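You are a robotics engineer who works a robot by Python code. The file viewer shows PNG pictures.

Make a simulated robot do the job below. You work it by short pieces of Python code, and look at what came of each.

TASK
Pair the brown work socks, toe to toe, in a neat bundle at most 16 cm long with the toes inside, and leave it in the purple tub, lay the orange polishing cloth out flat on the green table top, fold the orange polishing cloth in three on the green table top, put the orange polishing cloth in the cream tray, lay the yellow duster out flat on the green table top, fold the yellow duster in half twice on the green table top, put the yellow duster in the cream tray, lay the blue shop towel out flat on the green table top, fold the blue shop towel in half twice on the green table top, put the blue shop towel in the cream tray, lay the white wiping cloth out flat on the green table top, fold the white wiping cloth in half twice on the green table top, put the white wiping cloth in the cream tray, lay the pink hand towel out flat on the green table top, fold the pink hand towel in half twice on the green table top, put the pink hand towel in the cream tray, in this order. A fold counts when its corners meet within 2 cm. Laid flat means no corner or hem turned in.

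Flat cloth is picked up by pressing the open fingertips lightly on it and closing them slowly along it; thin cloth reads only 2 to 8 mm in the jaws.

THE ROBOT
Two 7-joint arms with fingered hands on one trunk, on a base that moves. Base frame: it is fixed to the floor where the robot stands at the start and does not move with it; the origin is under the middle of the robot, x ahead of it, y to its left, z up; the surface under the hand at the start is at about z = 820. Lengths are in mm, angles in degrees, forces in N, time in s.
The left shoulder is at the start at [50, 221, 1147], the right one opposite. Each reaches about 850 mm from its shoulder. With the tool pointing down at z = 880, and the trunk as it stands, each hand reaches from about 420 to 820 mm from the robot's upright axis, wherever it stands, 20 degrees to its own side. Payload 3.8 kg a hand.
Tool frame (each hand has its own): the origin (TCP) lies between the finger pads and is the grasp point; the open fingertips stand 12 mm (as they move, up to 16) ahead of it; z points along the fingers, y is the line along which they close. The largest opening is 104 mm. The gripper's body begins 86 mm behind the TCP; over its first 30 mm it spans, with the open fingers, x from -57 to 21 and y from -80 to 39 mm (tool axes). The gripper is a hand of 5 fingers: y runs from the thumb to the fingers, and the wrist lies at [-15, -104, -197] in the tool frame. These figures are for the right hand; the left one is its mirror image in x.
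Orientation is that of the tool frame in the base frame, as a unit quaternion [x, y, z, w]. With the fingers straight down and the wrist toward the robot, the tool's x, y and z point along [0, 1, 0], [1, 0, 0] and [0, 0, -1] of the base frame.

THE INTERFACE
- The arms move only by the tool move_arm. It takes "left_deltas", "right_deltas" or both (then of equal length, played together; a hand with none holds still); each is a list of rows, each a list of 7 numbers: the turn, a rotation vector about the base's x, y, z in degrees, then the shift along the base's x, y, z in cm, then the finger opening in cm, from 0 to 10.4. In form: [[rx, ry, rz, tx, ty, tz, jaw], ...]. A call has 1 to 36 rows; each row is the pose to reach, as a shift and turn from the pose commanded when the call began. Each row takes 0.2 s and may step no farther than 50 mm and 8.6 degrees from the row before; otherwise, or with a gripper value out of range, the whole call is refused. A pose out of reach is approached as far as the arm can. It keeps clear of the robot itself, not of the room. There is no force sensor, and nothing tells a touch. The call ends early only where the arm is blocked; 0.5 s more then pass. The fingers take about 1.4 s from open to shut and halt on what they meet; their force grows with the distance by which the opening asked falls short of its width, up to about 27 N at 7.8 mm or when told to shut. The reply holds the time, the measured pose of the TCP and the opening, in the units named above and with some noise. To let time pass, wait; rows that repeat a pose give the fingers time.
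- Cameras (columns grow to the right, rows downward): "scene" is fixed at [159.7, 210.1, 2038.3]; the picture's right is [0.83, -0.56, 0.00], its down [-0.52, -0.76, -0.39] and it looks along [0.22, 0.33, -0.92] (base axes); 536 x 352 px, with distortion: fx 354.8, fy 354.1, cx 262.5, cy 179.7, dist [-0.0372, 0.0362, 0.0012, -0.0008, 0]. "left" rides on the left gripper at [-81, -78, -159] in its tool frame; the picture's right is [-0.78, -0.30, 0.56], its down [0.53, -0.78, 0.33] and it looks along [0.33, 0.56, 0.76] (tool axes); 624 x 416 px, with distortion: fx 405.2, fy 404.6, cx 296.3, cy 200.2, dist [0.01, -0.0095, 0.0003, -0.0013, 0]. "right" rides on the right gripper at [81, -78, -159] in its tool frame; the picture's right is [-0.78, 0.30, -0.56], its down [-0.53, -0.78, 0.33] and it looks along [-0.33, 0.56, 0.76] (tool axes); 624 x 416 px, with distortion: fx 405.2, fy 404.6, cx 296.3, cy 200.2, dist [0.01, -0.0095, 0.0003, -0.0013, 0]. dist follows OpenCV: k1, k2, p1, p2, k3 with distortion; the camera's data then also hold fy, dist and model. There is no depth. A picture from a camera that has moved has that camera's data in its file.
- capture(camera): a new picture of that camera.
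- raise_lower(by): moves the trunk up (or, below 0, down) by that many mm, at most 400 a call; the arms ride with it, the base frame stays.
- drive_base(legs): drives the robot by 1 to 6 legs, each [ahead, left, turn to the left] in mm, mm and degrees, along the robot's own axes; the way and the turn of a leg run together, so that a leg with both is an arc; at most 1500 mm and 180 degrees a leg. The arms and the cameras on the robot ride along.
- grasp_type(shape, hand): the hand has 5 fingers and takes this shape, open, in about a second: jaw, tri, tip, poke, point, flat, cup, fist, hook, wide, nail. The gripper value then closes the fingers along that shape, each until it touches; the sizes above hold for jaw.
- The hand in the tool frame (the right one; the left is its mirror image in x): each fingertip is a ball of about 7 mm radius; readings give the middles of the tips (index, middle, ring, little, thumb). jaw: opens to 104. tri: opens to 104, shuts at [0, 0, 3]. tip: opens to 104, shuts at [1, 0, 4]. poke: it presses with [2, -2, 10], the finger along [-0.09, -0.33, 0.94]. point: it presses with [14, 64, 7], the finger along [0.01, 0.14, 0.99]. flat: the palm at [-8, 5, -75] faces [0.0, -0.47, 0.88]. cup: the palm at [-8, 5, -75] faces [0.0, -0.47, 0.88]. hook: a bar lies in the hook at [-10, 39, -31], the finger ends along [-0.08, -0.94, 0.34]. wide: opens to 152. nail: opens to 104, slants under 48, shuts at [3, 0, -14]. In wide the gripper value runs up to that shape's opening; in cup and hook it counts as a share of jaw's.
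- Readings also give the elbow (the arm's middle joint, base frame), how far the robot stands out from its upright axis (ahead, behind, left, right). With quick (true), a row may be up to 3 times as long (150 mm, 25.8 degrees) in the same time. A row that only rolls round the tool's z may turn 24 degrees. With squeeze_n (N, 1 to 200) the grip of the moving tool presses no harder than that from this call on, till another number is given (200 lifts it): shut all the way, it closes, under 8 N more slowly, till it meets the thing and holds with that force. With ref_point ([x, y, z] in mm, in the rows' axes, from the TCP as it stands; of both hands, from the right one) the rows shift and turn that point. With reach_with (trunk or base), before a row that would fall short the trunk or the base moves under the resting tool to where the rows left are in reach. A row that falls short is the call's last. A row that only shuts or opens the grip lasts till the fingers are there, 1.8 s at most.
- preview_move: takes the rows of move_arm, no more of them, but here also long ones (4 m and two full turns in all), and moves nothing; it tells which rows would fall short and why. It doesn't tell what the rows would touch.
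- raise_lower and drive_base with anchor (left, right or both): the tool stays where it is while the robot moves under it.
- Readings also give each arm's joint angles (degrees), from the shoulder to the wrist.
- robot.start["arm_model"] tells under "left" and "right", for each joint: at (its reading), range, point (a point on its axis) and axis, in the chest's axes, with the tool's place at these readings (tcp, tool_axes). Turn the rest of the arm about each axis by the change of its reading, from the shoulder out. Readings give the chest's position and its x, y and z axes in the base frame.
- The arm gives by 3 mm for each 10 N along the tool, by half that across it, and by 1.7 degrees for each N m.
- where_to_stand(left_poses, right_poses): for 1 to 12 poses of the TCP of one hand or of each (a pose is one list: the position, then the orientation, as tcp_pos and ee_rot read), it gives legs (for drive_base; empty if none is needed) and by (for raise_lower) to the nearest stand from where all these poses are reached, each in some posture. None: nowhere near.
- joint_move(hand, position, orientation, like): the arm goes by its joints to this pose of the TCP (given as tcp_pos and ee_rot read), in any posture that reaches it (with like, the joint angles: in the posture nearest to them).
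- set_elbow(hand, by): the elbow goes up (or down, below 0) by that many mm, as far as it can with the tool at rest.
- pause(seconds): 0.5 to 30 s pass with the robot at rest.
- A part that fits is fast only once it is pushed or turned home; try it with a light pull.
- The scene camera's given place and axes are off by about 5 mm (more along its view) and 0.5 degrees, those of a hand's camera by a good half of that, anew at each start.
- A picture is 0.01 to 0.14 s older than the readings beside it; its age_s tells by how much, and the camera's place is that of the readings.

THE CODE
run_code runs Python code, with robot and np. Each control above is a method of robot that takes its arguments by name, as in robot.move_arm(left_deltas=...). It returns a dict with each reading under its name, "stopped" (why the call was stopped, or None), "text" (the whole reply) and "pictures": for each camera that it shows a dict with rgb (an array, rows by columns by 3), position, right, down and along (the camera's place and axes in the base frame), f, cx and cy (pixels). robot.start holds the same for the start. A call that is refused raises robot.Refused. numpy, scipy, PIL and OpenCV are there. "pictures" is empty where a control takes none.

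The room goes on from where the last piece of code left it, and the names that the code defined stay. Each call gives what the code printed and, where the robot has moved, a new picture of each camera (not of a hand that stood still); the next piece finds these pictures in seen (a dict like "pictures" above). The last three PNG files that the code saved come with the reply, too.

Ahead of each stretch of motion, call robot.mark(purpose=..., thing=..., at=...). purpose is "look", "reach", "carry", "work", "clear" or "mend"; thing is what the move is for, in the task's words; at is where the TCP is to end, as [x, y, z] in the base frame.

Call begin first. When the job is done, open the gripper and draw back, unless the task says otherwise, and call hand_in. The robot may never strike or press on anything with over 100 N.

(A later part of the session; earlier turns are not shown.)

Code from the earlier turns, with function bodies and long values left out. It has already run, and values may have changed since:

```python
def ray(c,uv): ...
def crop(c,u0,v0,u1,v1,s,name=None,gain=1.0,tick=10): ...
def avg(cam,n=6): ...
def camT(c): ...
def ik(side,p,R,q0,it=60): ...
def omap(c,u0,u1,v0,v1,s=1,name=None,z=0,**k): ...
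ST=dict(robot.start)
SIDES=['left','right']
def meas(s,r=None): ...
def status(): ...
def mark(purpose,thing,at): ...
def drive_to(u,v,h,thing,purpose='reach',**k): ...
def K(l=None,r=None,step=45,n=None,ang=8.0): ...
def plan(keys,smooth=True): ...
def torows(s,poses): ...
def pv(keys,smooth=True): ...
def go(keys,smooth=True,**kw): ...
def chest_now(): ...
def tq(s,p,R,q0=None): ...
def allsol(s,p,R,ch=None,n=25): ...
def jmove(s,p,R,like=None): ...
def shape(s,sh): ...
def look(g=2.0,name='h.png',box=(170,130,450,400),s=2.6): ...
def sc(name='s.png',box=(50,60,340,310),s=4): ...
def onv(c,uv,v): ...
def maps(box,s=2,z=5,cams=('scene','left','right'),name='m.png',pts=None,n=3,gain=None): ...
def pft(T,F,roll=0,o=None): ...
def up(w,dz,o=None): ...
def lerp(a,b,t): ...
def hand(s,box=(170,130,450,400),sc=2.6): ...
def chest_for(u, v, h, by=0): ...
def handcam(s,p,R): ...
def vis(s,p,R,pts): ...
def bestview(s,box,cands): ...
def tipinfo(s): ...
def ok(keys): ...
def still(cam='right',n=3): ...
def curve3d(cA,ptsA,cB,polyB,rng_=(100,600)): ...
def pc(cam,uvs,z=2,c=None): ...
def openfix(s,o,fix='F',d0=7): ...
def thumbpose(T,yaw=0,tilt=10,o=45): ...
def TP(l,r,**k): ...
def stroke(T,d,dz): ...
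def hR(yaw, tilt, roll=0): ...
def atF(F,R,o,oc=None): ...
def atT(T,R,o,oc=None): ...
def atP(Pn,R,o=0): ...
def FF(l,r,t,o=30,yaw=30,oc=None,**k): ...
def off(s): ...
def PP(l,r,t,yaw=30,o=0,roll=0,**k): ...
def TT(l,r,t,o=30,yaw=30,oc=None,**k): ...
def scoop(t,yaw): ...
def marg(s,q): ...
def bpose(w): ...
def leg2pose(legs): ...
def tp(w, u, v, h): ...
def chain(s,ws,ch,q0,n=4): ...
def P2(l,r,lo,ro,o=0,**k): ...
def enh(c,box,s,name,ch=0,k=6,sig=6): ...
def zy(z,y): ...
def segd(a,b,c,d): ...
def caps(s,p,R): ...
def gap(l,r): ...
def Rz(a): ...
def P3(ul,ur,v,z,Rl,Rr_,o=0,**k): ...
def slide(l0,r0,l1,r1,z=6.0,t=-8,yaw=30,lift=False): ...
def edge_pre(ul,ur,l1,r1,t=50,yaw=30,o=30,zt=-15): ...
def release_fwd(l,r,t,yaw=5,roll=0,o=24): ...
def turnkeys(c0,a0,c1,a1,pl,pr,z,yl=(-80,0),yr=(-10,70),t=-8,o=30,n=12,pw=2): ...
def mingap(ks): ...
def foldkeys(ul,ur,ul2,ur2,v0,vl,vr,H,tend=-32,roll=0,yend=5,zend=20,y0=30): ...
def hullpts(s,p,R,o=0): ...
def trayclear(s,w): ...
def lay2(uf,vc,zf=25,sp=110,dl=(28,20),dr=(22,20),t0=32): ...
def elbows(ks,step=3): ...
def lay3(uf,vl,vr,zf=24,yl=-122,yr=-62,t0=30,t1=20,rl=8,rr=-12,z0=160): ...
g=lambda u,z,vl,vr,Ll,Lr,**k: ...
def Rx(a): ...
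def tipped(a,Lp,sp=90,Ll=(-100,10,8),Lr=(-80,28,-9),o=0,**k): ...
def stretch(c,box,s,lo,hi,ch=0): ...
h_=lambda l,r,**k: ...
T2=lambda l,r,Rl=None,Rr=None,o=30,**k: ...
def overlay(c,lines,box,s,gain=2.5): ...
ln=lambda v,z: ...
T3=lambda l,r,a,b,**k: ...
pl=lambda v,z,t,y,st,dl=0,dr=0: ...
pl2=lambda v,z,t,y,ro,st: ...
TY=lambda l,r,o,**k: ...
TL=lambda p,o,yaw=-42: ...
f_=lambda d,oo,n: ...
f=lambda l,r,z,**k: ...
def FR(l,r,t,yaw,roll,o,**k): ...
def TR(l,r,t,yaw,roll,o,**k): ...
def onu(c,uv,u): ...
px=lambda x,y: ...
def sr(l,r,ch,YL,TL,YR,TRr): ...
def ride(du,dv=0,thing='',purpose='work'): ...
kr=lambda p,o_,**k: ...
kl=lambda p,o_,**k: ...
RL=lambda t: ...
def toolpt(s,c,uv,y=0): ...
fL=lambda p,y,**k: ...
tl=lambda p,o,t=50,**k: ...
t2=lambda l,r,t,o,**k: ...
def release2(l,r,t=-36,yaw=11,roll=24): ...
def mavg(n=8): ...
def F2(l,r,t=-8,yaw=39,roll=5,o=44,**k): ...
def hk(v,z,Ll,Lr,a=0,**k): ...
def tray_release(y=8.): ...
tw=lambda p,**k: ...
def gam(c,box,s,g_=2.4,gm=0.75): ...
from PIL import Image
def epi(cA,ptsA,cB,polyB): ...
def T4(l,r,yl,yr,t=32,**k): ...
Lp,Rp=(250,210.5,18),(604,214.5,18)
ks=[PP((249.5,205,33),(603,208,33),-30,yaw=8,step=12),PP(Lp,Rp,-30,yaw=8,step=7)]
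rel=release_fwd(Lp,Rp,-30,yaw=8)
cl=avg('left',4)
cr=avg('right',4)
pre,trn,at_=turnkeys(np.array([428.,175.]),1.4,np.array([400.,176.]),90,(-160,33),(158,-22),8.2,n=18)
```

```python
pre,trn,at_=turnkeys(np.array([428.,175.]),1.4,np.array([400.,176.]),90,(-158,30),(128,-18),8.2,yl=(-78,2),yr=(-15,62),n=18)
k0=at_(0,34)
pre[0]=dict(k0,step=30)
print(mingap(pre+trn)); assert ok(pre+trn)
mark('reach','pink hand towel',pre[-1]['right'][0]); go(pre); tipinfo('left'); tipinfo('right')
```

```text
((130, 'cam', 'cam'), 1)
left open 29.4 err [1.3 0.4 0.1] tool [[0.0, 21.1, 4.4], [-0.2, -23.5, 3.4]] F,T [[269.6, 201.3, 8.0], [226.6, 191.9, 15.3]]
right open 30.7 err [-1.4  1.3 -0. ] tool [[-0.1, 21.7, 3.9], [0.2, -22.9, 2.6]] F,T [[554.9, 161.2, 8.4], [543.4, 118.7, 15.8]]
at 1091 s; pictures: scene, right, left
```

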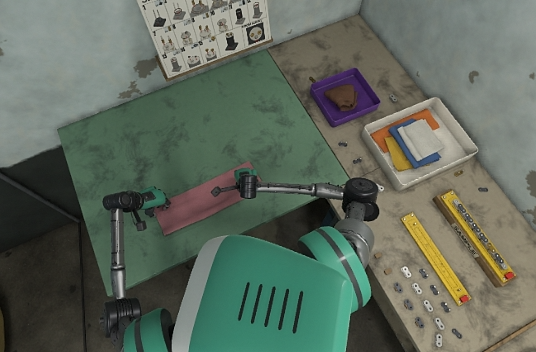

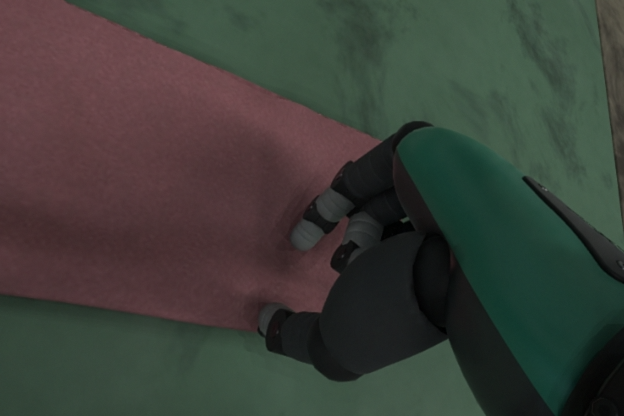

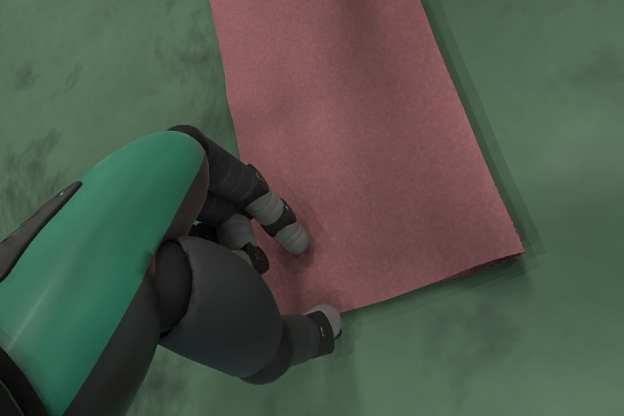

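```python
_,trn,at_=turnkeys(np.array([428.,175.]),1.4,np.array([400.,176.]),90,(-158,30),(128,-18),7.2,yl=(-78,2),yr=(-15,62),n=18)
assert ok(trn); mark('work','pink hand towel',trn[-1]['right'][0]); go(trn); tipinfo('left'); tipinfo('right')
cs=maps((280,520,-50,400),s=2,z=3,cams=('scene','left','right'))
```

```text
left open 29.5 err [-0.   0.1  2.7] tool [[-0.4, 22.4, 4.3], [-0.2, -23.5, 3.4]] F,T [[370.2, 18.5, 9.7], [371.9, -26.8, 16.6]]
right open 28.4 err [-1.1 -0.2  2. ] tool [[-0.4, 23.3, 4.5], [0.2, -22.9, 2.6]] F,T [[416.0, 304.7, 8.5], [455.9, 282.9, 16.8]]
at 1095 s; pictures: scene, right, left, m.png
```

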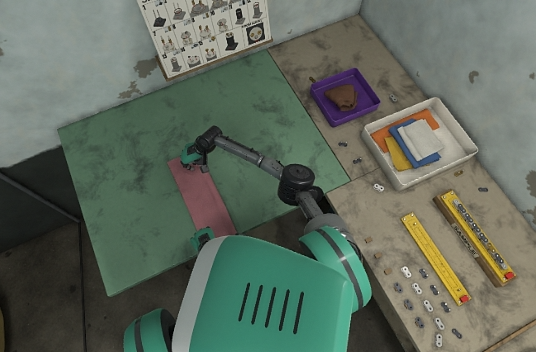

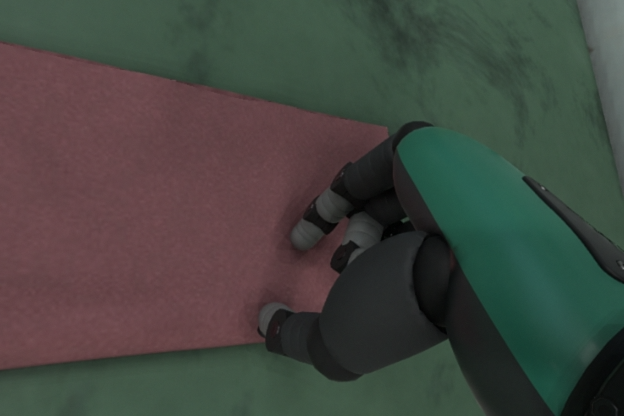

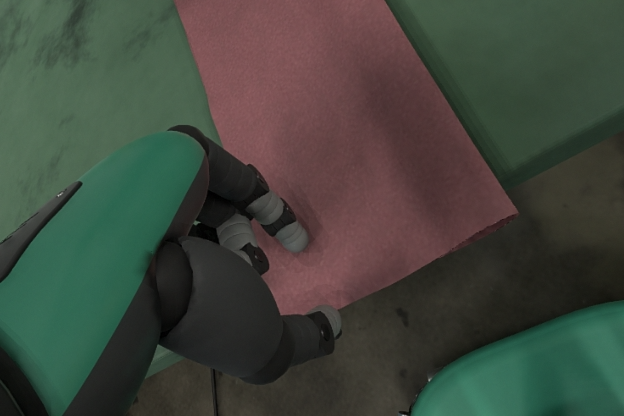

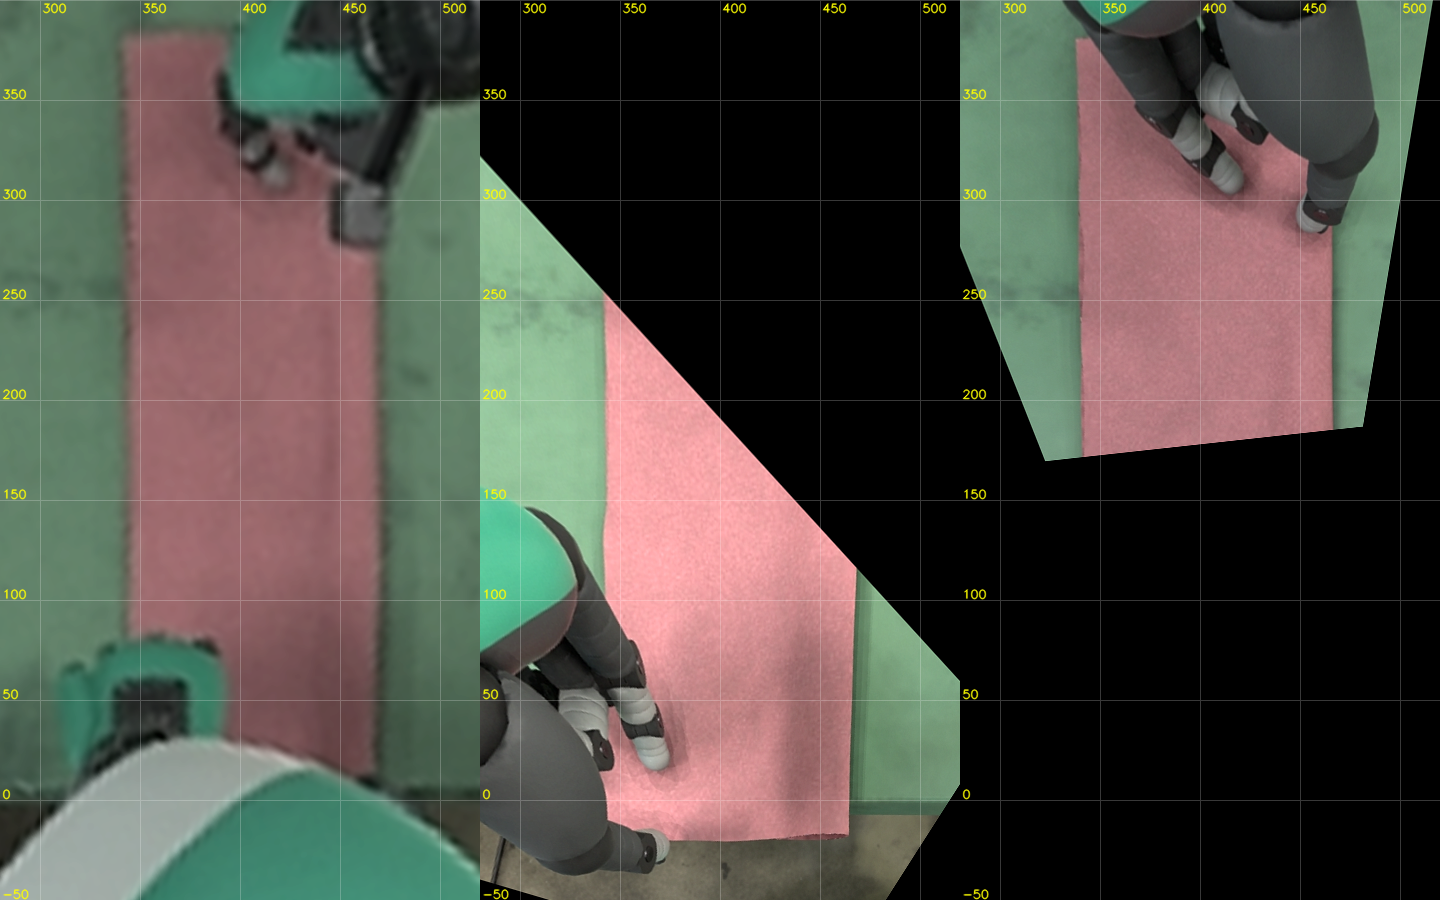

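```python
ul,ur=360,444
ks=[K(l=atF((370,18,24),hR(0,-6),32),r=atF((417,300,26),hR(60,-6),32),n=2),
    K(l=atF((366,12,32),hR(-12,2),36),r=atF((432,170,48),hR(46,4),36),step=40),
    FF((ul-2,-6,32),(ur+2,6,36),30,o=40,yaw=32,step=40),
    TT((ul-13,-38,-22),(ur+13,-38,-22),48,o=42,yaw=32,n=4),
    TT((ul-6,-20,-26),(ur+6,-20,-26),50,o=42,yaw=32,n=2),
    TT((ul-4,-12,-25),(ur+4,-12,-25),50,o=42,yaw=32,n=2)]
print(mingap(ks),elbows(ks)); assert ok(ks)
o=plan(ks)
for s in SIDES: print([tuple((w[0]+w[1]@[0,-(w[2]/2+7),2.9]).round()[1:]) for w in o[s][-12:]])
mark('reach','pink hand towel',ks[-1]['right'][0]); go(ks); tipinfo('left'); tipinfo('right'); status()
cl=avg('left',3);cr=avg('right',3)
Image.fromarray(np.hstack([gam(cl,(220,160,460,380),3,1.9,0.8),gam(cr,(140,160,380,380),3,2.2,0.8)])).save('l.png')
```

```text
((50, 'thumb', 'thumb'), 18) {'left': [125, 130, 157, 221, 226, 215, 212, 213], 'right': [281, 262, 247, 243, 231, 219, 216, 217]}
[(np.float64(-43.0), np.float64(23.0)), (np.float64(-45.0), np.float64(18.0)), (np.float64(-47.0), np.float64(12.0)), (np.float64(-46.0), np.float64(6.0)), (np.float64(-45.0), np.float64(-1.0)), (np.float64(-43.0), np.float64(-9.0)), (np.float64(-41.0), np.float64(-16.0)), (np.float64(-38.0), np.float64(-22.0)), (np.float64(-30.0), np.float64(-25.0)), (np.float64(-20.0), np.float64(-26.0)), (np.float64(-15.0), np.float64(-26.0)), (np.float64(-12.0), np.float64(-25.0))]
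[(np.float64(52.0), np.float64(35.0)), (np.float64(11.0), np.float64(27.0)), (np.float64(-20.0), np.float64(18.0)), (np.float64(-34.0), np.float64(10.0)), (np.float64(-37.0), np.float64(2.0)), (np.float64(-38.0), np.float64(-8.0)), (np.float64(-39.0), np.float64(-16.0)), (np.float64(-38.0), np.float64(-22.0)), (np.float64(-30.0), np.float64(-25.0)), (np.float64(-20.0), np.float64(-26.0)), (np.float64(-15.0), np.float64(-26.0)), (np.float64(-12.0), np.float64(-25.0))]
left open 41.2 err [ 0.5 -0.1 -1.2] tool [[-0.4, 28.2, 4.4], [0.2, -29.6, 2.7]] F,T [[376.6, 19.4, 15.8], [355.6, -13.1, -27.2]]
right open 41.9 err [0.5 0.2 0.4] tool [[0.0, 28.1, 4.2], [-0.6, -28.3, 3.4]] F,T [[428.8, 19.6, 17.6], [448.9, -11.2, -25.2]]
t 1099.6 robot uvh [ 400.1 -299.6    0. ] chest [ 399. -314.  418.] pitch 3.4 out [333.0, 372.0, 339.0, 498.0]
left [364.8   1.2  -2.9] err [ 0.5 -0.1 -1.2] 0.4 open 41.2 tip q [-42.   6. -14. 114. -49.  23.  40.] elb [ 153. -460.  189.]
right [440.1   1.6  -1.3] err [0.5 0.2 0.4] 0.3 open 41.9 tip q [ -12.   48.  -56.  114. -109.  -36.  129.] elb [ 823. -316.  204.]
at 1100 s; pictures: scene, right, left, l.png
```

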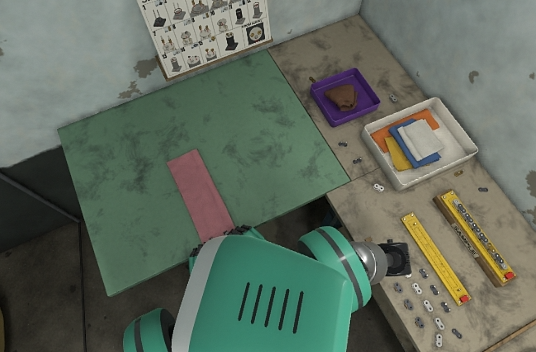

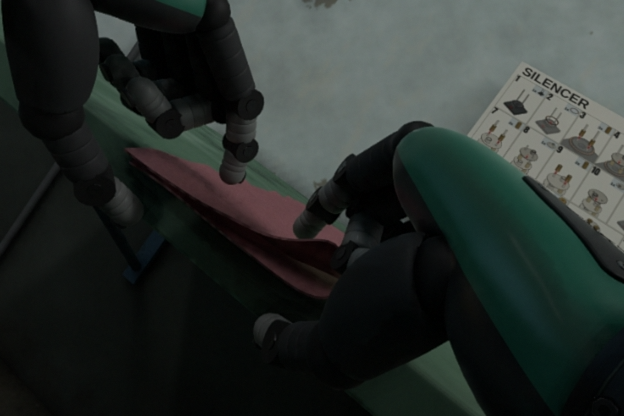

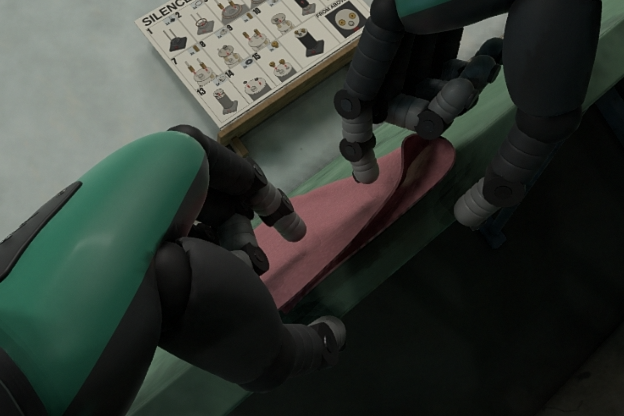

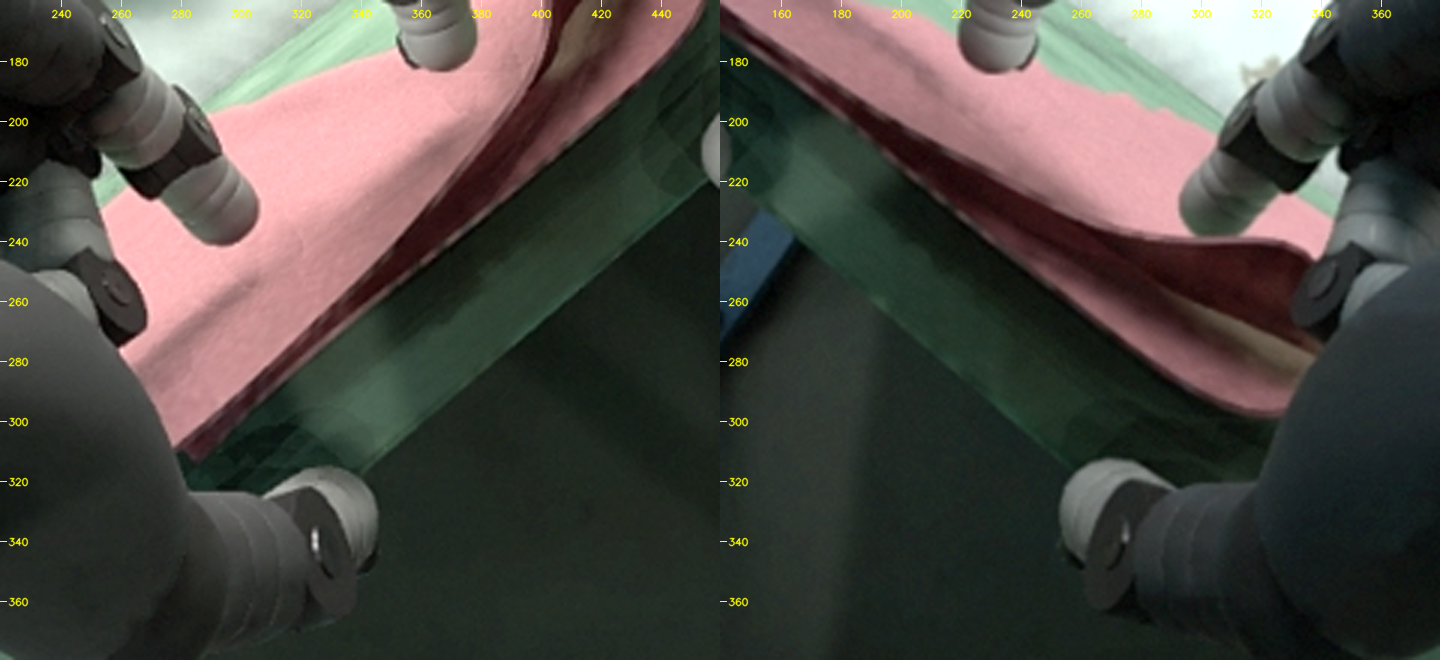

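```python
ks=[TT((ul-4,-9.0,-9),(ur+3,-9.8,-10),50,o=26,yaw=32,n=3),
    PP((ul-.5,-2.2,6.5),(ur-.5,-3,6),50,yaw=32,o=14,n=2),
    PP((ul-.5,-2.2,6.5),(ur-.5,-3,6),50,yaw=32,o=0,n=1)]
assert ok(ks); go(ks,squeeze_n=8); tipinfo('left'); tipinfo('right')
cl=avg('left',3);cr=avg('right',3)
Image.fromarray(np.hstack([gam(cl,(220,130,460,350),3,1.9,0.8),gam(cr,(140,130,380,350),3,2.2,0.8)])).save('l.png')
for vb,zb,t,y in [(-70,12,50,32),(-70,12,44,36),(-60,14,46,34)]:
    print(vb,ok([PP((ul,vb,zb),(ur,vb,zb),t,yaw=y,step=15)]))
```

```text
left open 0.0 err [ 1.5 -0.4 -0.3] tool [[-2.5, 6.7, 5.5], [0.8, -8.0, 4.1]] F,T [[366.2, 1.1, 9.9], [357.8, -6.1, -0.4]]
right open 0.0 err [ 0.8  0.6 -1. ] tool [[0.7, 6.7, 5.4], [-0.2, -8.2, 4.1]] F,T [[440.6, 2.2, 8.9], [447.0, -6.2, -1.7]]
-70 True
-70 True
-60 True
at 1102 s; pictures: scene, right, left, l.png
```

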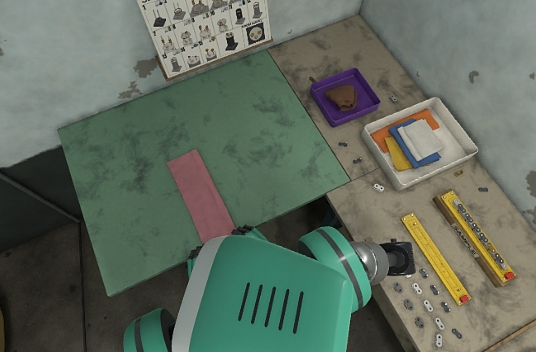

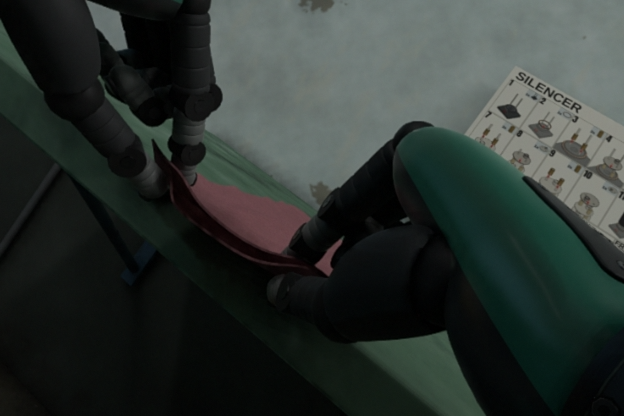

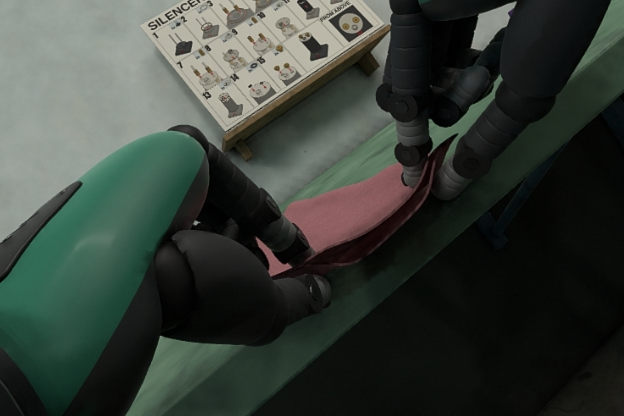

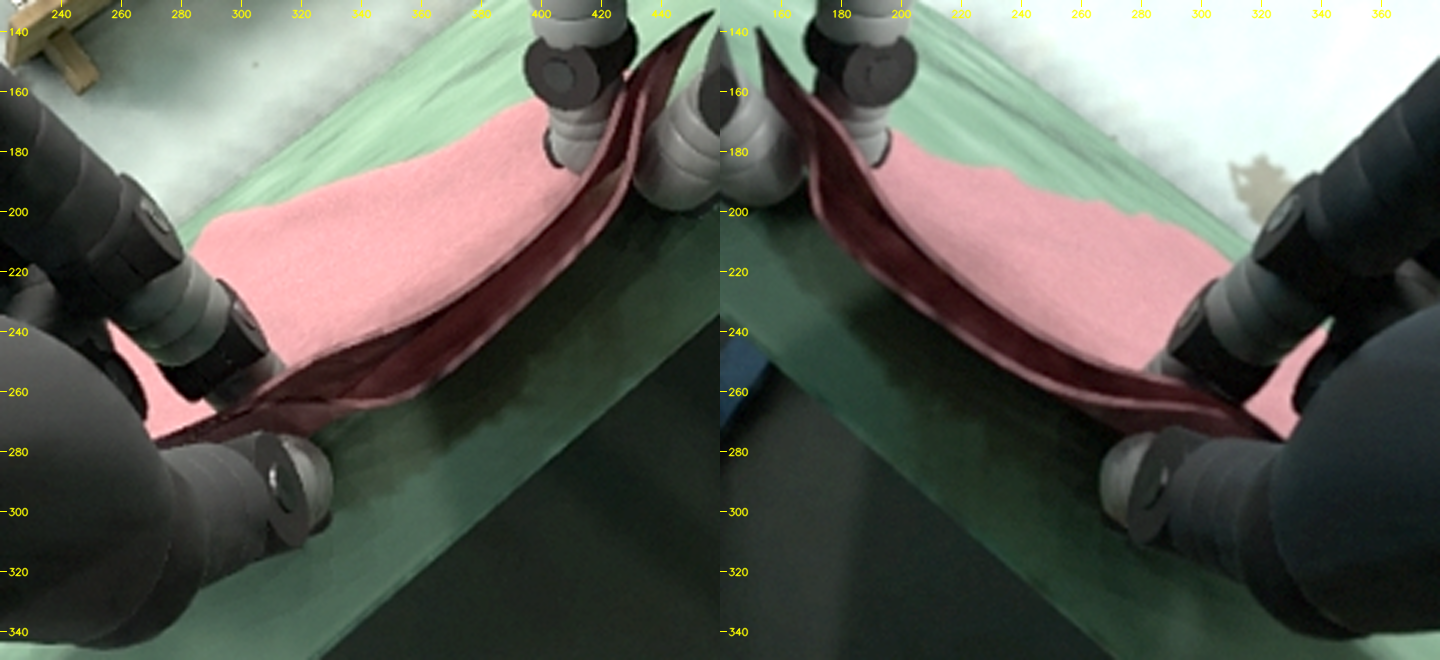

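```python
def fold2(vb,vend,tend,yend,roll,H=120,ul2=359.5,ur2=443.5,zend=23,vend_r=None):
    pb=[PP((ul-.5,-18,10),(ur-.5,-18,10),50,yaw=32,step=10),PP((ul-.5,vb,13),(ur-.5,vb,13),50,yaw=32,step=18)]
    fk=foldkeys(ul-.5,ur-.5,ul2,ur2,vb,vend,vend if vend_r is None else vend_r,H,tend=tend,roll=roll,yend=yend,zend=zend,y0=32)
    return pb,fk
for vb,tend,yend,roll in [(-75,-30,14,26),(-90,-33,14,27),(-100,-35,14,28)]:
    vend=378+(vb+3)-20
    pb,fk=fold2(vb,vend,tend,yend,roll)
    rel=release2((359.5,vend,23),(443.5,vend,23),t=tend,yaw=yend,roll=roll)
    print(vb,vend,ok(pb+fk),ok(pb+fk+rel),mingap(pb+fk+rel),elbows(pb+fk))
```

```text
['left hand would fall short: row 33, 34, 35, 36 (row 33: the arm is stretched; short by 26.0 mm and 0.0 degrees; the last pose is in reach with the trunk moved by -200.0 m', 'right hand would fall short: row 33, 34, 35, 36 (row 33: the arm is stretched; short by 25.0 mm and 0.0 degrees; the last pose is in reach with the trunk moved by -200.0 ']
Traceback (most recent call last):
  File "code181", line 7, in elbows
    r=tq(s,w[0],w[1],q); q=r[0]; zs.append(int(r[3][2]))
  File "code7", line 3, in tq
    def tq(s,p,R,q0=None): return test(s,p,R,chest_now(),ST[s+'_joint angles'] if q0 is None else q0)
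                                  ~~~~^^^^^^^^^^^^^^^^^^^^^^^^^^^^^^^^^^^^^^^^^^^^^^^^^^^^^^^^^^^^^^^
  File "code4", line 43, in test
    q,e,a,pts=ik(side,cR.T@(np.array(p,float)-cp),cR.T@R,QD[side] if q0 is None else q0)
              ~~^^^^^^^^^^^^^^^^^^^^^^^^^^^^^^^^^^^^^^^^^^^^^^^^^^^^^^^^^^^^^^^^^^^^^^^^
  File "code4", line 22, in ik
    pp,RR,pts,axs=fk(side,q)
                  ~~^^^^^^^^
TypeError: 'list' object is not callable
at 1102 s; pictures: scene
```

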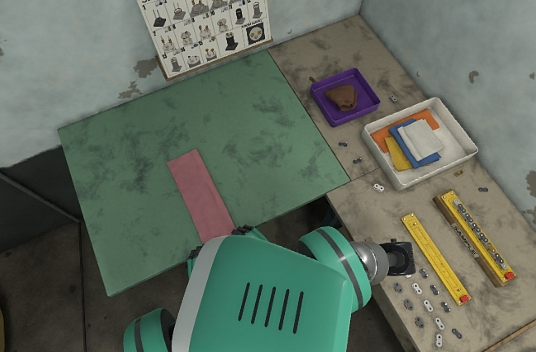

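```python
import linecache, ast
src=''.join(linecache.getlines(ik.__code__.co_filename))
for n_ in ast.parse(src).body:
    if isinstance(n_,ast.FunctionDef) and n_.name=='fk':
        code_=ast.get_source_segment(src,n_); print(code_); exec(code_,globals())
print(tq('left',*meas('left')))
for vb,tend,yend,roll in [(-90,-30,14,27),(-100,-30,14,27),(-110,-32,14,28)]:
    vend=378+(vb+3)-20
    pb,fk2=fold2(vb,vend,tend,yend,roll)
    rel=release2((359.5,vend,23),(443.5,vend,23),t=tend,yaw=yend,roll=roll)
    print(vb,vend,ok(pb+fk2),ok(pb+fk2+rel),mingap(pb+fk2+rel),elbows(pb+fk2))
```

```text
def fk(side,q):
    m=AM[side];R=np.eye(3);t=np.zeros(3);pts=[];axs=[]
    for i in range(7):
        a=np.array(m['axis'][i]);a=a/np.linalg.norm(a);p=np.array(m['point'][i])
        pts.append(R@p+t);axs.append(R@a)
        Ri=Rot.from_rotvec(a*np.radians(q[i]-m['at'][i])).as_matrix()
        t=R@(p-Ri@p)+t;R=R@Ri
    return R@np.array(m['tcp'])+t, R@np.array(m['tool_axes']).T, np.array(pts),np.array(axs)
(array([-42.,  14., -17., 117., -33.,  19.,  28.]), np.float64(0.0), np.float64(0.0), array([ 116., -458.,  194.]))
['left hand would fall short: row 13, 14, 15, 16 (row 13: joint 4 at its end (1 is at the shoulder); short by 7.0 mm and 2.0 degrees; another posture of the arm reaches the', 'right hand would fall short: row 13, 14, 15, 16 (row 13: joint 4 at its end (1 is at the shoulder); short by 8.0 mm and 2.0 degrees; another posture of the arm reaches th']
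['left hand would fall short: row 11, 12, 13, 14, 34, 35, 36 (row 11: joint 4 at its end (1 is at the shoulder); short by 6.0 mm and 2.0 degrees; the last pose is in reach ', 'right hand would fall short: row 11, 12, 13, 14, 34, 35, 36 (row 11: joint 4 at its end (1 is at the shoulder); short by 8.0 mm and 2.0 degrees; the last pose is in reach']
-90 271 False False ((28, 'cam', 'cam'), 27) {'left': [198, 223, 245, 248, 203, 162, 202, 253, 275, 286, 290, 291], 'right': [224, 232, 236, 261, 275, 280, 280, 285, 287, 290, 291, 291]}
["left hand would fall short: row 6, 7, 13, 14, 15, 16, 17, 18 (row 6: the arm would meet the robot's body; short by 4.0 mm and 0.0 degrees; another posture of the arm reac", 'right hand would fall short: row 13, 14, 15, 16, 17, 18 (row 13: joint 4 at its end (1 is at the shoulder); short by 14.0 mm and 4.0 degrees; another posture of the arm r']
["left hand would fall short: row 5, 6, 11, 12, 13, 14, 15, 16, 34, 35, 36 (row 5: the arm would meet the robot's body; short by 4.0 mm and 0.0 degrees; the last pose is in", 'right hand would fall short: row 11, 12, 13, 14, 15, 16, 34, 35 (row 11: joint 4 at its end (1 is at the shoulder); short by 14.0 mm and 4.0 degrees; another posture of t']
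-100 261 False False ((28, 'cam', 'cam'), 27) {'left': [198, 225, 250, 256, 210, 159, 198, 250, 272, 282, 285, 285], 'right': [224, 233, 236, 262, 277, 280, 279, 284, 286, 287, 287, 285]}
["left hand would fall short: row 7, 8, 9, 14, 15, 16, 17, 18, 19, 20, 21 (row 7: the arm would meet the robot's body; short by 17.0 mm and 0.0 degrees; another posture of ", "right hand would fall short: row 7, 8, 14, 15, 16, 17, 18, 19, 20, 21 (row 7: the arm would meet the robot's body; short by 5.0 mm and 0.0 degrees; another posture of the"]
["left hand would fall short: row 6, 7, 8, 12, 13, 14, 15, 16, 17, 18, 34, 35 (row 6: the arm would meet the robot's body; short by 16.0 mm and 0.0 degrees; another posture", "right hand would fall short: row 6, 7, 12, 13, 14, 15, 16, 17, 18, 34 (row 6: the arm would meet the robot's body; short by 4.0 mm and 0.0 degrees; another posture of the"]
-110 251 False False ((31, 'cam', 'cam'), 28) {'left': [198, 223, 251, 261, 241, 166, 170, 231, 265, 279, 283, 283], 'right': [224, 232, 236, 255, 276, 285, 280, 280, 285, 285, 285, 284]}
at 1102 s; pictures: scene
```

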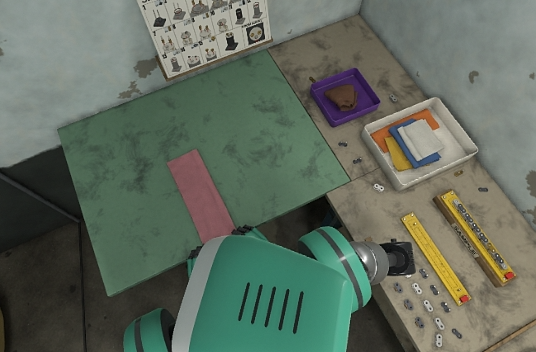

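```python
def arc2(rows,ul2=359.5,ur2=443.5):
    return [PP((lerp(ul-.5,ul2,i/len(rows)),v,z),(lerp(ur-.5,ur2,i/len(rows)),v,z),t,yaw=y,roll=ro,step=st) for i,(v,z,t,y,ro,st) in enumerate(rows,1)]
def release3(l,r,t0,t1,yaw,roll,d=42):
    out=[]
    Fl=np.array(l)+hR(-yaw,t0,roll)[:,1]*7; Fr=np.array(r)+hR(yaw,t0,-roll)[:,1]*7
    for dd,t,oo,n in [((0,1,0),t0,16,3),((0,d,-1),t1,16,5),((0,d+4,24),t1+6,24,2)]:
        out.append(K(l=atF(Fl+dd,hR(-yaw,t,roll),oo),r=atF(Fr+dd,hR(yaw,t,-roll),oo),n=n))
    return out
vb=-86; vend=378+vb+3-20
pb=[PP((ul-.5,-18,10),(ur-.5,-18,10),50,yaw=32,step=10),PP((ul-.5,vb,13),(ur-.5,vb,13),50,yaw=32,step=18)]
rows=[(vb+6,34,50,32,0,12),(vb+40,74,44,32,5,22),(15,106,28,30,14,26),(85,124,6,25,22,28),(150,126,-12,20,26,28),(205,104,-23,16,27,26),(vend-26,62,-29,14,27,20),(vend-8,38,-30,14,27,12),(vend,23,-30,14,27,7)]
fk2=arc2(rows); rel=release3((359.5,vend,23),(443.5,vend,23),-30,-21,14,27)
print(vend,ok(pb+fk2),ok(pb+fk2+rel),mingap(pb+fk2+rel))
q=np.array(ST['right_joint angles'])
for k in pb+fk2+rel:
    r=tq('right',k['right'][0],k['right'][1],q); q=r[0]; print(k['right'][0].round(),r[0],r[1])
```

```text
275 True True ((28, 'cam', 'cam'), 28)
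[445. -20.  12.] [  -1.   55.  -71.  119. -100.  -46.  123.] 0.0
[445. -88.  15.] [  -2.   58.  -82.  121. -104.  -56.  120.] 0.0
[445. -82.  36.] [  -2.   60.  -82.  126. -102.  -55.  118.] 0.0
[445. -48.  76.] [ -1.  67. -72. 138. -84. -42. 111.] 0.0
[445.  14. 109.] [ 15.  70. -60. 143. -18. -31.  79.] 4.7
[445.  85. 127.] [ 46.  61. -64. 130.  46. -46.  52.] 0.0
[445. 151. 129.] [ 58.  47. -65. 108.  70. -61.  46.] 0.0
[445. 207. 107.] [ 64.  35. -67.  85.  78. -68.  40.] 0.0
[445. 251.  65.] [ 66.  22. -68.  60.  80. -70.  31.] 0.0
[445. 269.  41.] [ 66.  15. -66.  45.  80. -69.  23.] 0.0
[445. 277.  26.] [ 66.  11. -64.  37.  79. -68.  18.] 0.0
[447. 271.  30.] [ 65.  13. -64.  42.  78. -69.  21.] 0.0
[447. 311.  27.] [ 66.  10. -60.  34.  77. -61.  12.] 0.0
[448. 310.  52.] [ 63.  18. -59.  51.  74. -58.  19.] 0.0
at 1102 s; pictures: scene
```

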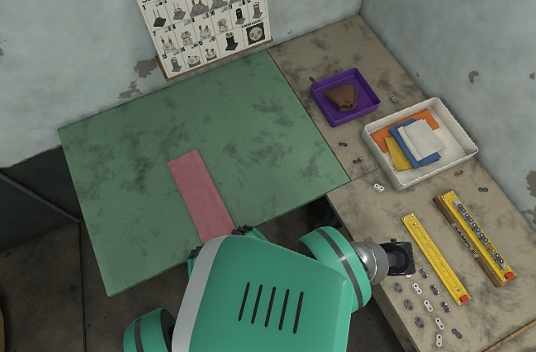

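```python
rows[2]=(18,99,28,30,14,26)
fk2=arc2(rows); assert ok(pb+fk2)
mark('work','pink hand towel',fk2[-1]['right'][0])
go(pb+fk2[:6]); status()
cs=maps((300,510,40,350),s=2,z=3,cams=('scene','left','right'))
cl=cs['left'];cr=cs['right']
Image.fromarray(np.hstack([gam(cl,(200,100,520,400),2,1.9,0.8),gam(cr,(80,100,400,400),2,2.2,0.8)])).save('l.png')
```

```text
t 1107.3 robot uvh [ 400.1 -299.6    0. ] chest [ 398. -315.  416.] pitch 3.4 out [590.0, 372.0, 396.0, 438.0]
left [358.2 207.8 106.6] err [-0.2  1.2 -0.2] 0.5 open 0.0 tip q [ 48.  23. -41.  84.  59. -83.  34.] elb [ 83. -63. 232.]
right [442.9 206.8 107.1] err [-1.8  0.3  0.3] 0.5 open 0.0 tip q [ 60.  33. -62.  85.  74. -71.  40.] elb [758. -48. 284.]
at 1107 s; pictures: scene, right, left, m.png, l.png
```

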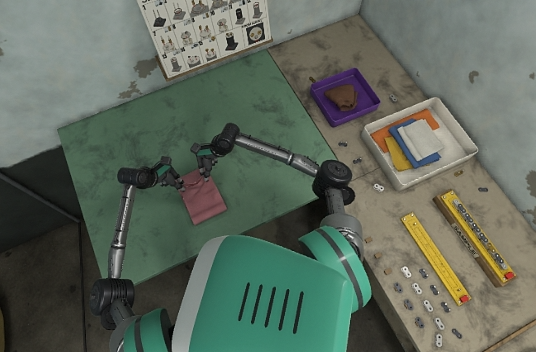

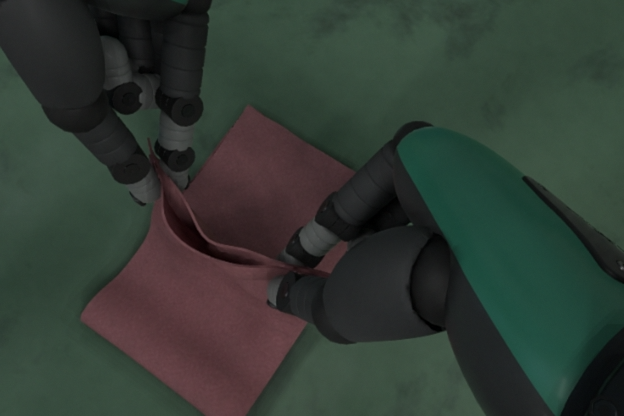

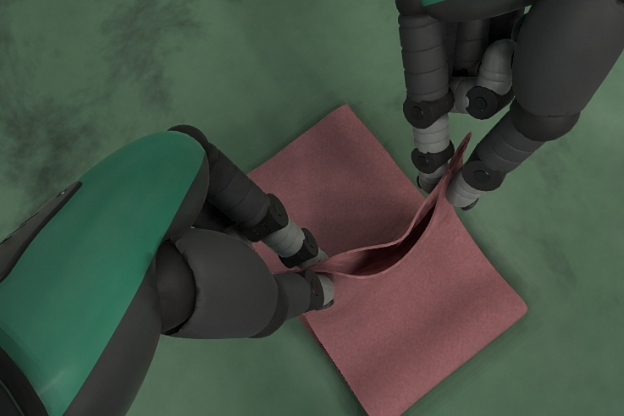

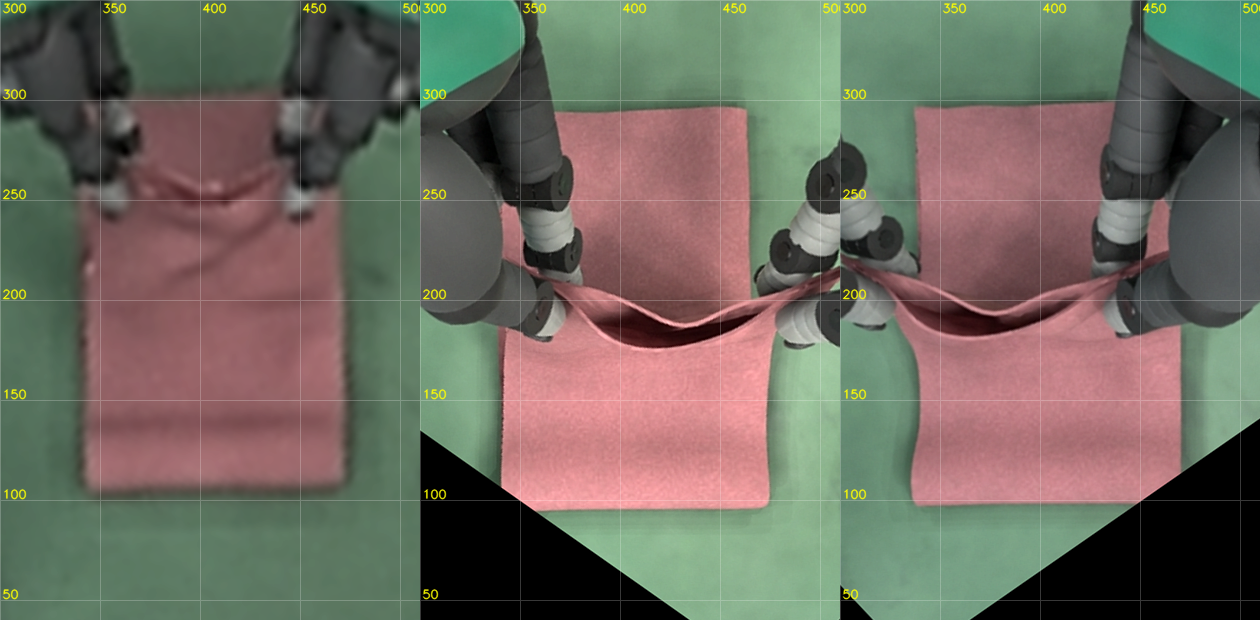

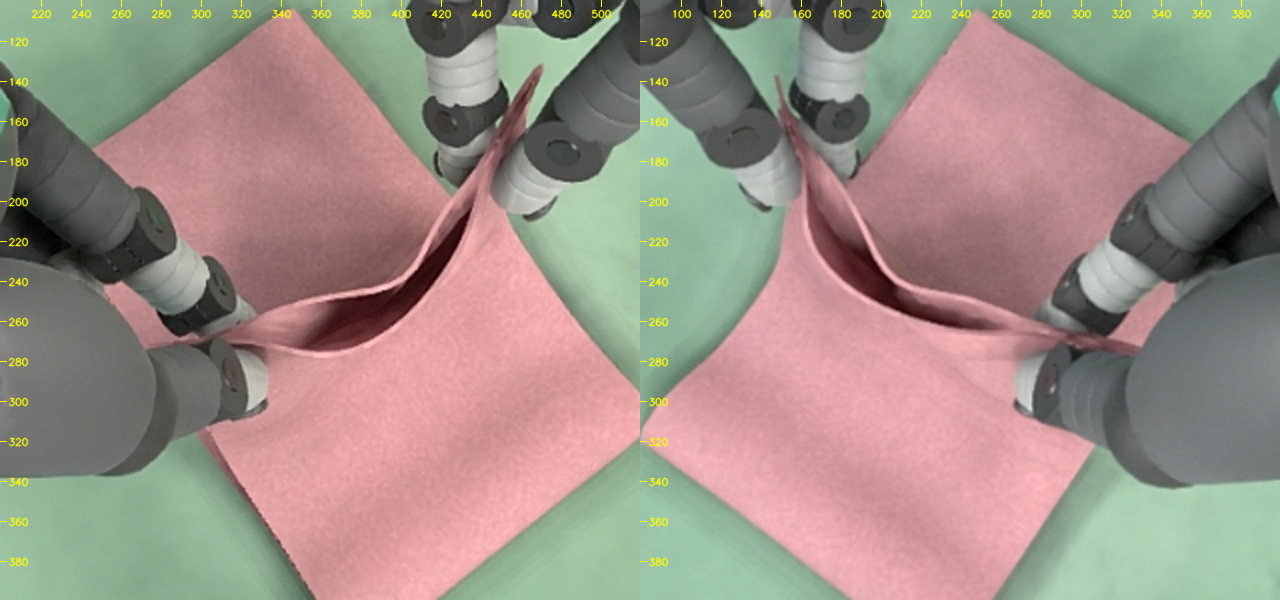

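```python
def inplane(s,c,uv):
    ct=camT(c); p,R=meas(s); o=R.T@(ct['position']-p); d=ray(ct,uv)@R; t=(0-o[1])/d[:,1]; return (o+d*t[:,None]).round(1)
print('left pinch, own cam',inplane('left',cl,[(290,269),(305,268),(320,264)]))
print('right pinch, own cam',inplane('right',cr,[(275,262),(290,267),(310,271)]))
A=camT(cl);B=camT(cr);S=camT(cs['scene'])
epi(cl,[(290,269),(305,268),(320,264)],cr,[(148,137),(153,155),(163,172),(185,200)])
epi(cr,[(275,262),(290,267),(310,271),(322,273)],cl,[(470,132),(460,148),(448,172),(425,205)])
print(meas('left')[0]+meas('left')[1][:,2]*4.5,meas('right')[0]+meas('right')[1][:,2]*4.5, meas('left')[1][:,2].round(2))
```

```text
left pinch, own cam [[ -0.7   0.   -9.2]
 [ -4.6   0.   -2.3]
 [-10.4   0.    2.2]]
right pinch, own cam [[ 10.7   0.   -0.9]
 [  4.3   0.   -4.4]
 [ -2.4   0.  -11.3]]
(290, 269) [158.8 164.8] [355.5 212.5 100.9] [0.0, 0.0]
(305, 268) [172.3 183.8] [361.9 209.   86.8] [0.0, 0.0]
(320, 264) [183.8 198.5] [369.8 206.2  80. ] [0.1, 0.1]
(275, 262) [449.9 168.2] [434.9 206.1 134.5] [0.1, 0.1]
(290, 267) [454.3 159.4] [440.9 208.1 130.1] [0.1, 0.1]
(310, 271) [462.6 143.8] [448.7 211.5 129.3] [0.0, 0.0]
(322, 273) [469.5 132.8] [453.2 213.6 131.4] [0.0, 0.0]
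[359.67642221 205.6860854  102.90154268] [441.33310218 204.76079146 103.42450179] [ 0.33 -0.46 -0.82]
at 1107 s; pictures: none, as the robot has not moved
```

```python
Pl=meas('left')[0]+meas('left')[1][:,2]*4.5; Pr=meas('right')[0]+meas('right')[1][:,2]*4.5
for u_ in (336,340,344,348):
    p=onu(cr,[(148,137)],u_)[0]; print('L',p.round(1),(p-Pl).round(1),round(np.linalg.norm(p-Pl),1),(meas('left')[1].T@(p-Pl)).round(1))
for u_ in (452,456,460,464):
    p=onu(cl,[(470,132)],u_)[0]; print('R',p.round(1),(p-Pr).round(1),round(np.linalg.norm(p-Pr),1),(meas('right')[1].T@(p-Pr)).round(1))
crop(cs['scene'],165,155,235,230,12,'s.png',gain=1.4)
```

```text
L [336.  222.   90.2] [-23.7  16.3 -12.7] 31.4 [28.  13.3 -5. ]
L [340.  221.3  98. ] [-19.7  15.6  -4.9] 25.6 [21.1 10.7 -9.7]
L [344.  220.6 105.7] [-15.7  14.9   2.8] 21.8 [ 14.2   8.  -14.4]
L [348.  219.9 113.5] [-11.7  14.2  10.6] 21.2 [  7.4   5.4 -19.2]
R [452.  213.6 134.4] [10.7  8.8 30.9] 33.9 [  2.9  -7.  -33. ]
R [456.  214.  127.2] [14.7  9.2 23.8] 29.4 [ -3.8  -4.9 -28.8]
R [460.  214.4 120.1] [18.7  9.6 16.7] 26.8 [-10.4  -2.8 -24.5]
R [464.  214.8 112.9] [22.7 10.   9.5] 26.5 [-17.1  -0.7 -20.3]
at 1107 s; pictures: s.png
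```

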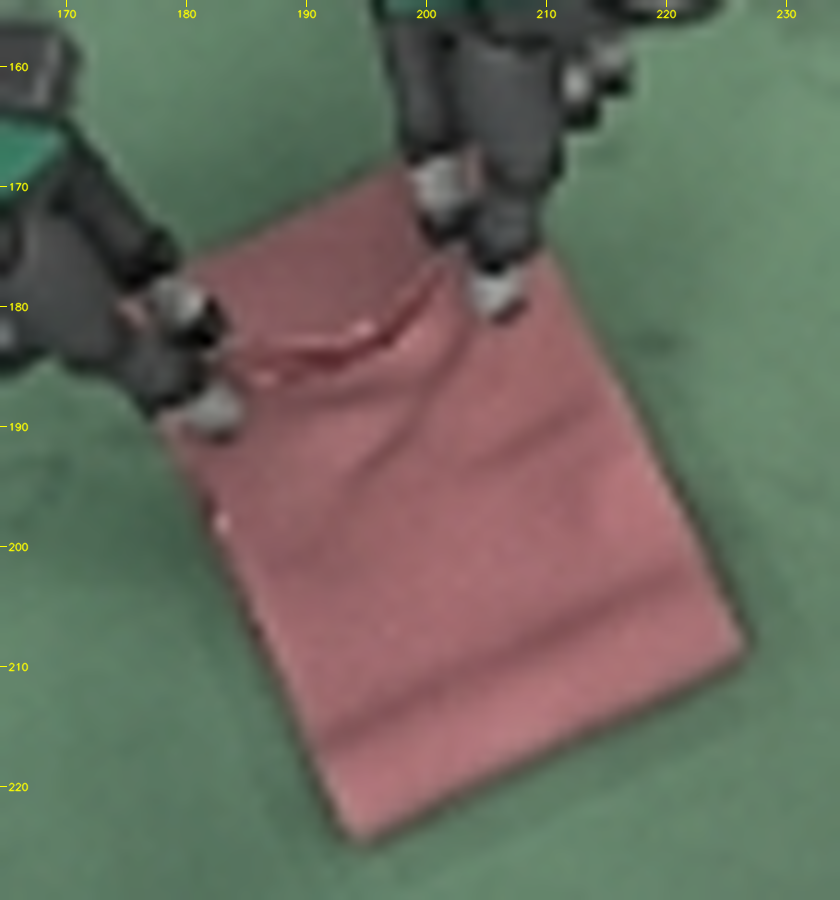

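```python
Lp,Rp=(357,276,23),(444,277.5,23)
ks=[PP((357.5,250,62),(444,251,62),-29,yaw=14,roll=27,step=20),PP((357,268,38),(444,269.5,38),-30,yaw=14,roll=27,step=12),PP(Lp,Rp,-30,yaw=14,roll=27,step=7)]
rel=release3(Lp,Rp,-30,-21,14,27,d=40)
assert ok(ks+rel); go(ks); tipinfo('left'); tipinfo('right')
cl0=avg('left',3);cr0=avg('right',3)
Image.fromarray(np.hstack([omap(cl0,320,490,200,330,4,z=6,gain=1.9),omap(cr0,320,490,200,330,4,z=6,gain=2.2)])).save('l0.png')
mark('clear','pink hand towel',rel[-1]['right'][0]); go(rel); status()
cs=maps((310,500,70,330),s=2,z=8,cams=('scene','left','right'))
cl=cs['left'];cr=cs['right']
Image.fromarray(np.hstack([gam(cl,(280,160,560,416),2,1.9,0.8),gam(cr,(40,160,320,416),2,2.2,0.8)])).save('l.png')
```

```text
left open 0.0 err [-0.3  0.4 -1.4] tool [[-6.0, 3.8, 5.2], [-1.7, -7.5, 5.1]] F,T [[363.6, 278.6, 20.6], [357.2, 269.2, 24.7]]
right open 0.0 err [-0.7  0.9 -0.2] tool [[2.7, 4.2, 3.9], [-0.2, -8.2, 4.1]] F,T [[439.7, 281.7, 21.4], [444.9, 271.1, 26.2]]
t 1113.1 robot uvh [ 400.1 -299.7    0. ] chest [ 398. -315.  416.] pitch 3.4 out [684.0, 372.0, 339.0, 368.0]
left [352.2 310.   51.6] err [-0.3  0.6 -0.3] 0.6 open 23.4 tip q [ 56.  12. -41.  51.  57. -66.  16.] elb [132. -32. 256.]
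right [447.6 310.7  50.6] err [-1.  -0.2 -1.3] 0.2 open 27.0 tip q [ 64.  19. -62.  52.  76. -57.  20.] elb [687. -21. 286.]
at 1113 s; pictures: scene, right, left, l0.png, m.png, l.png
```

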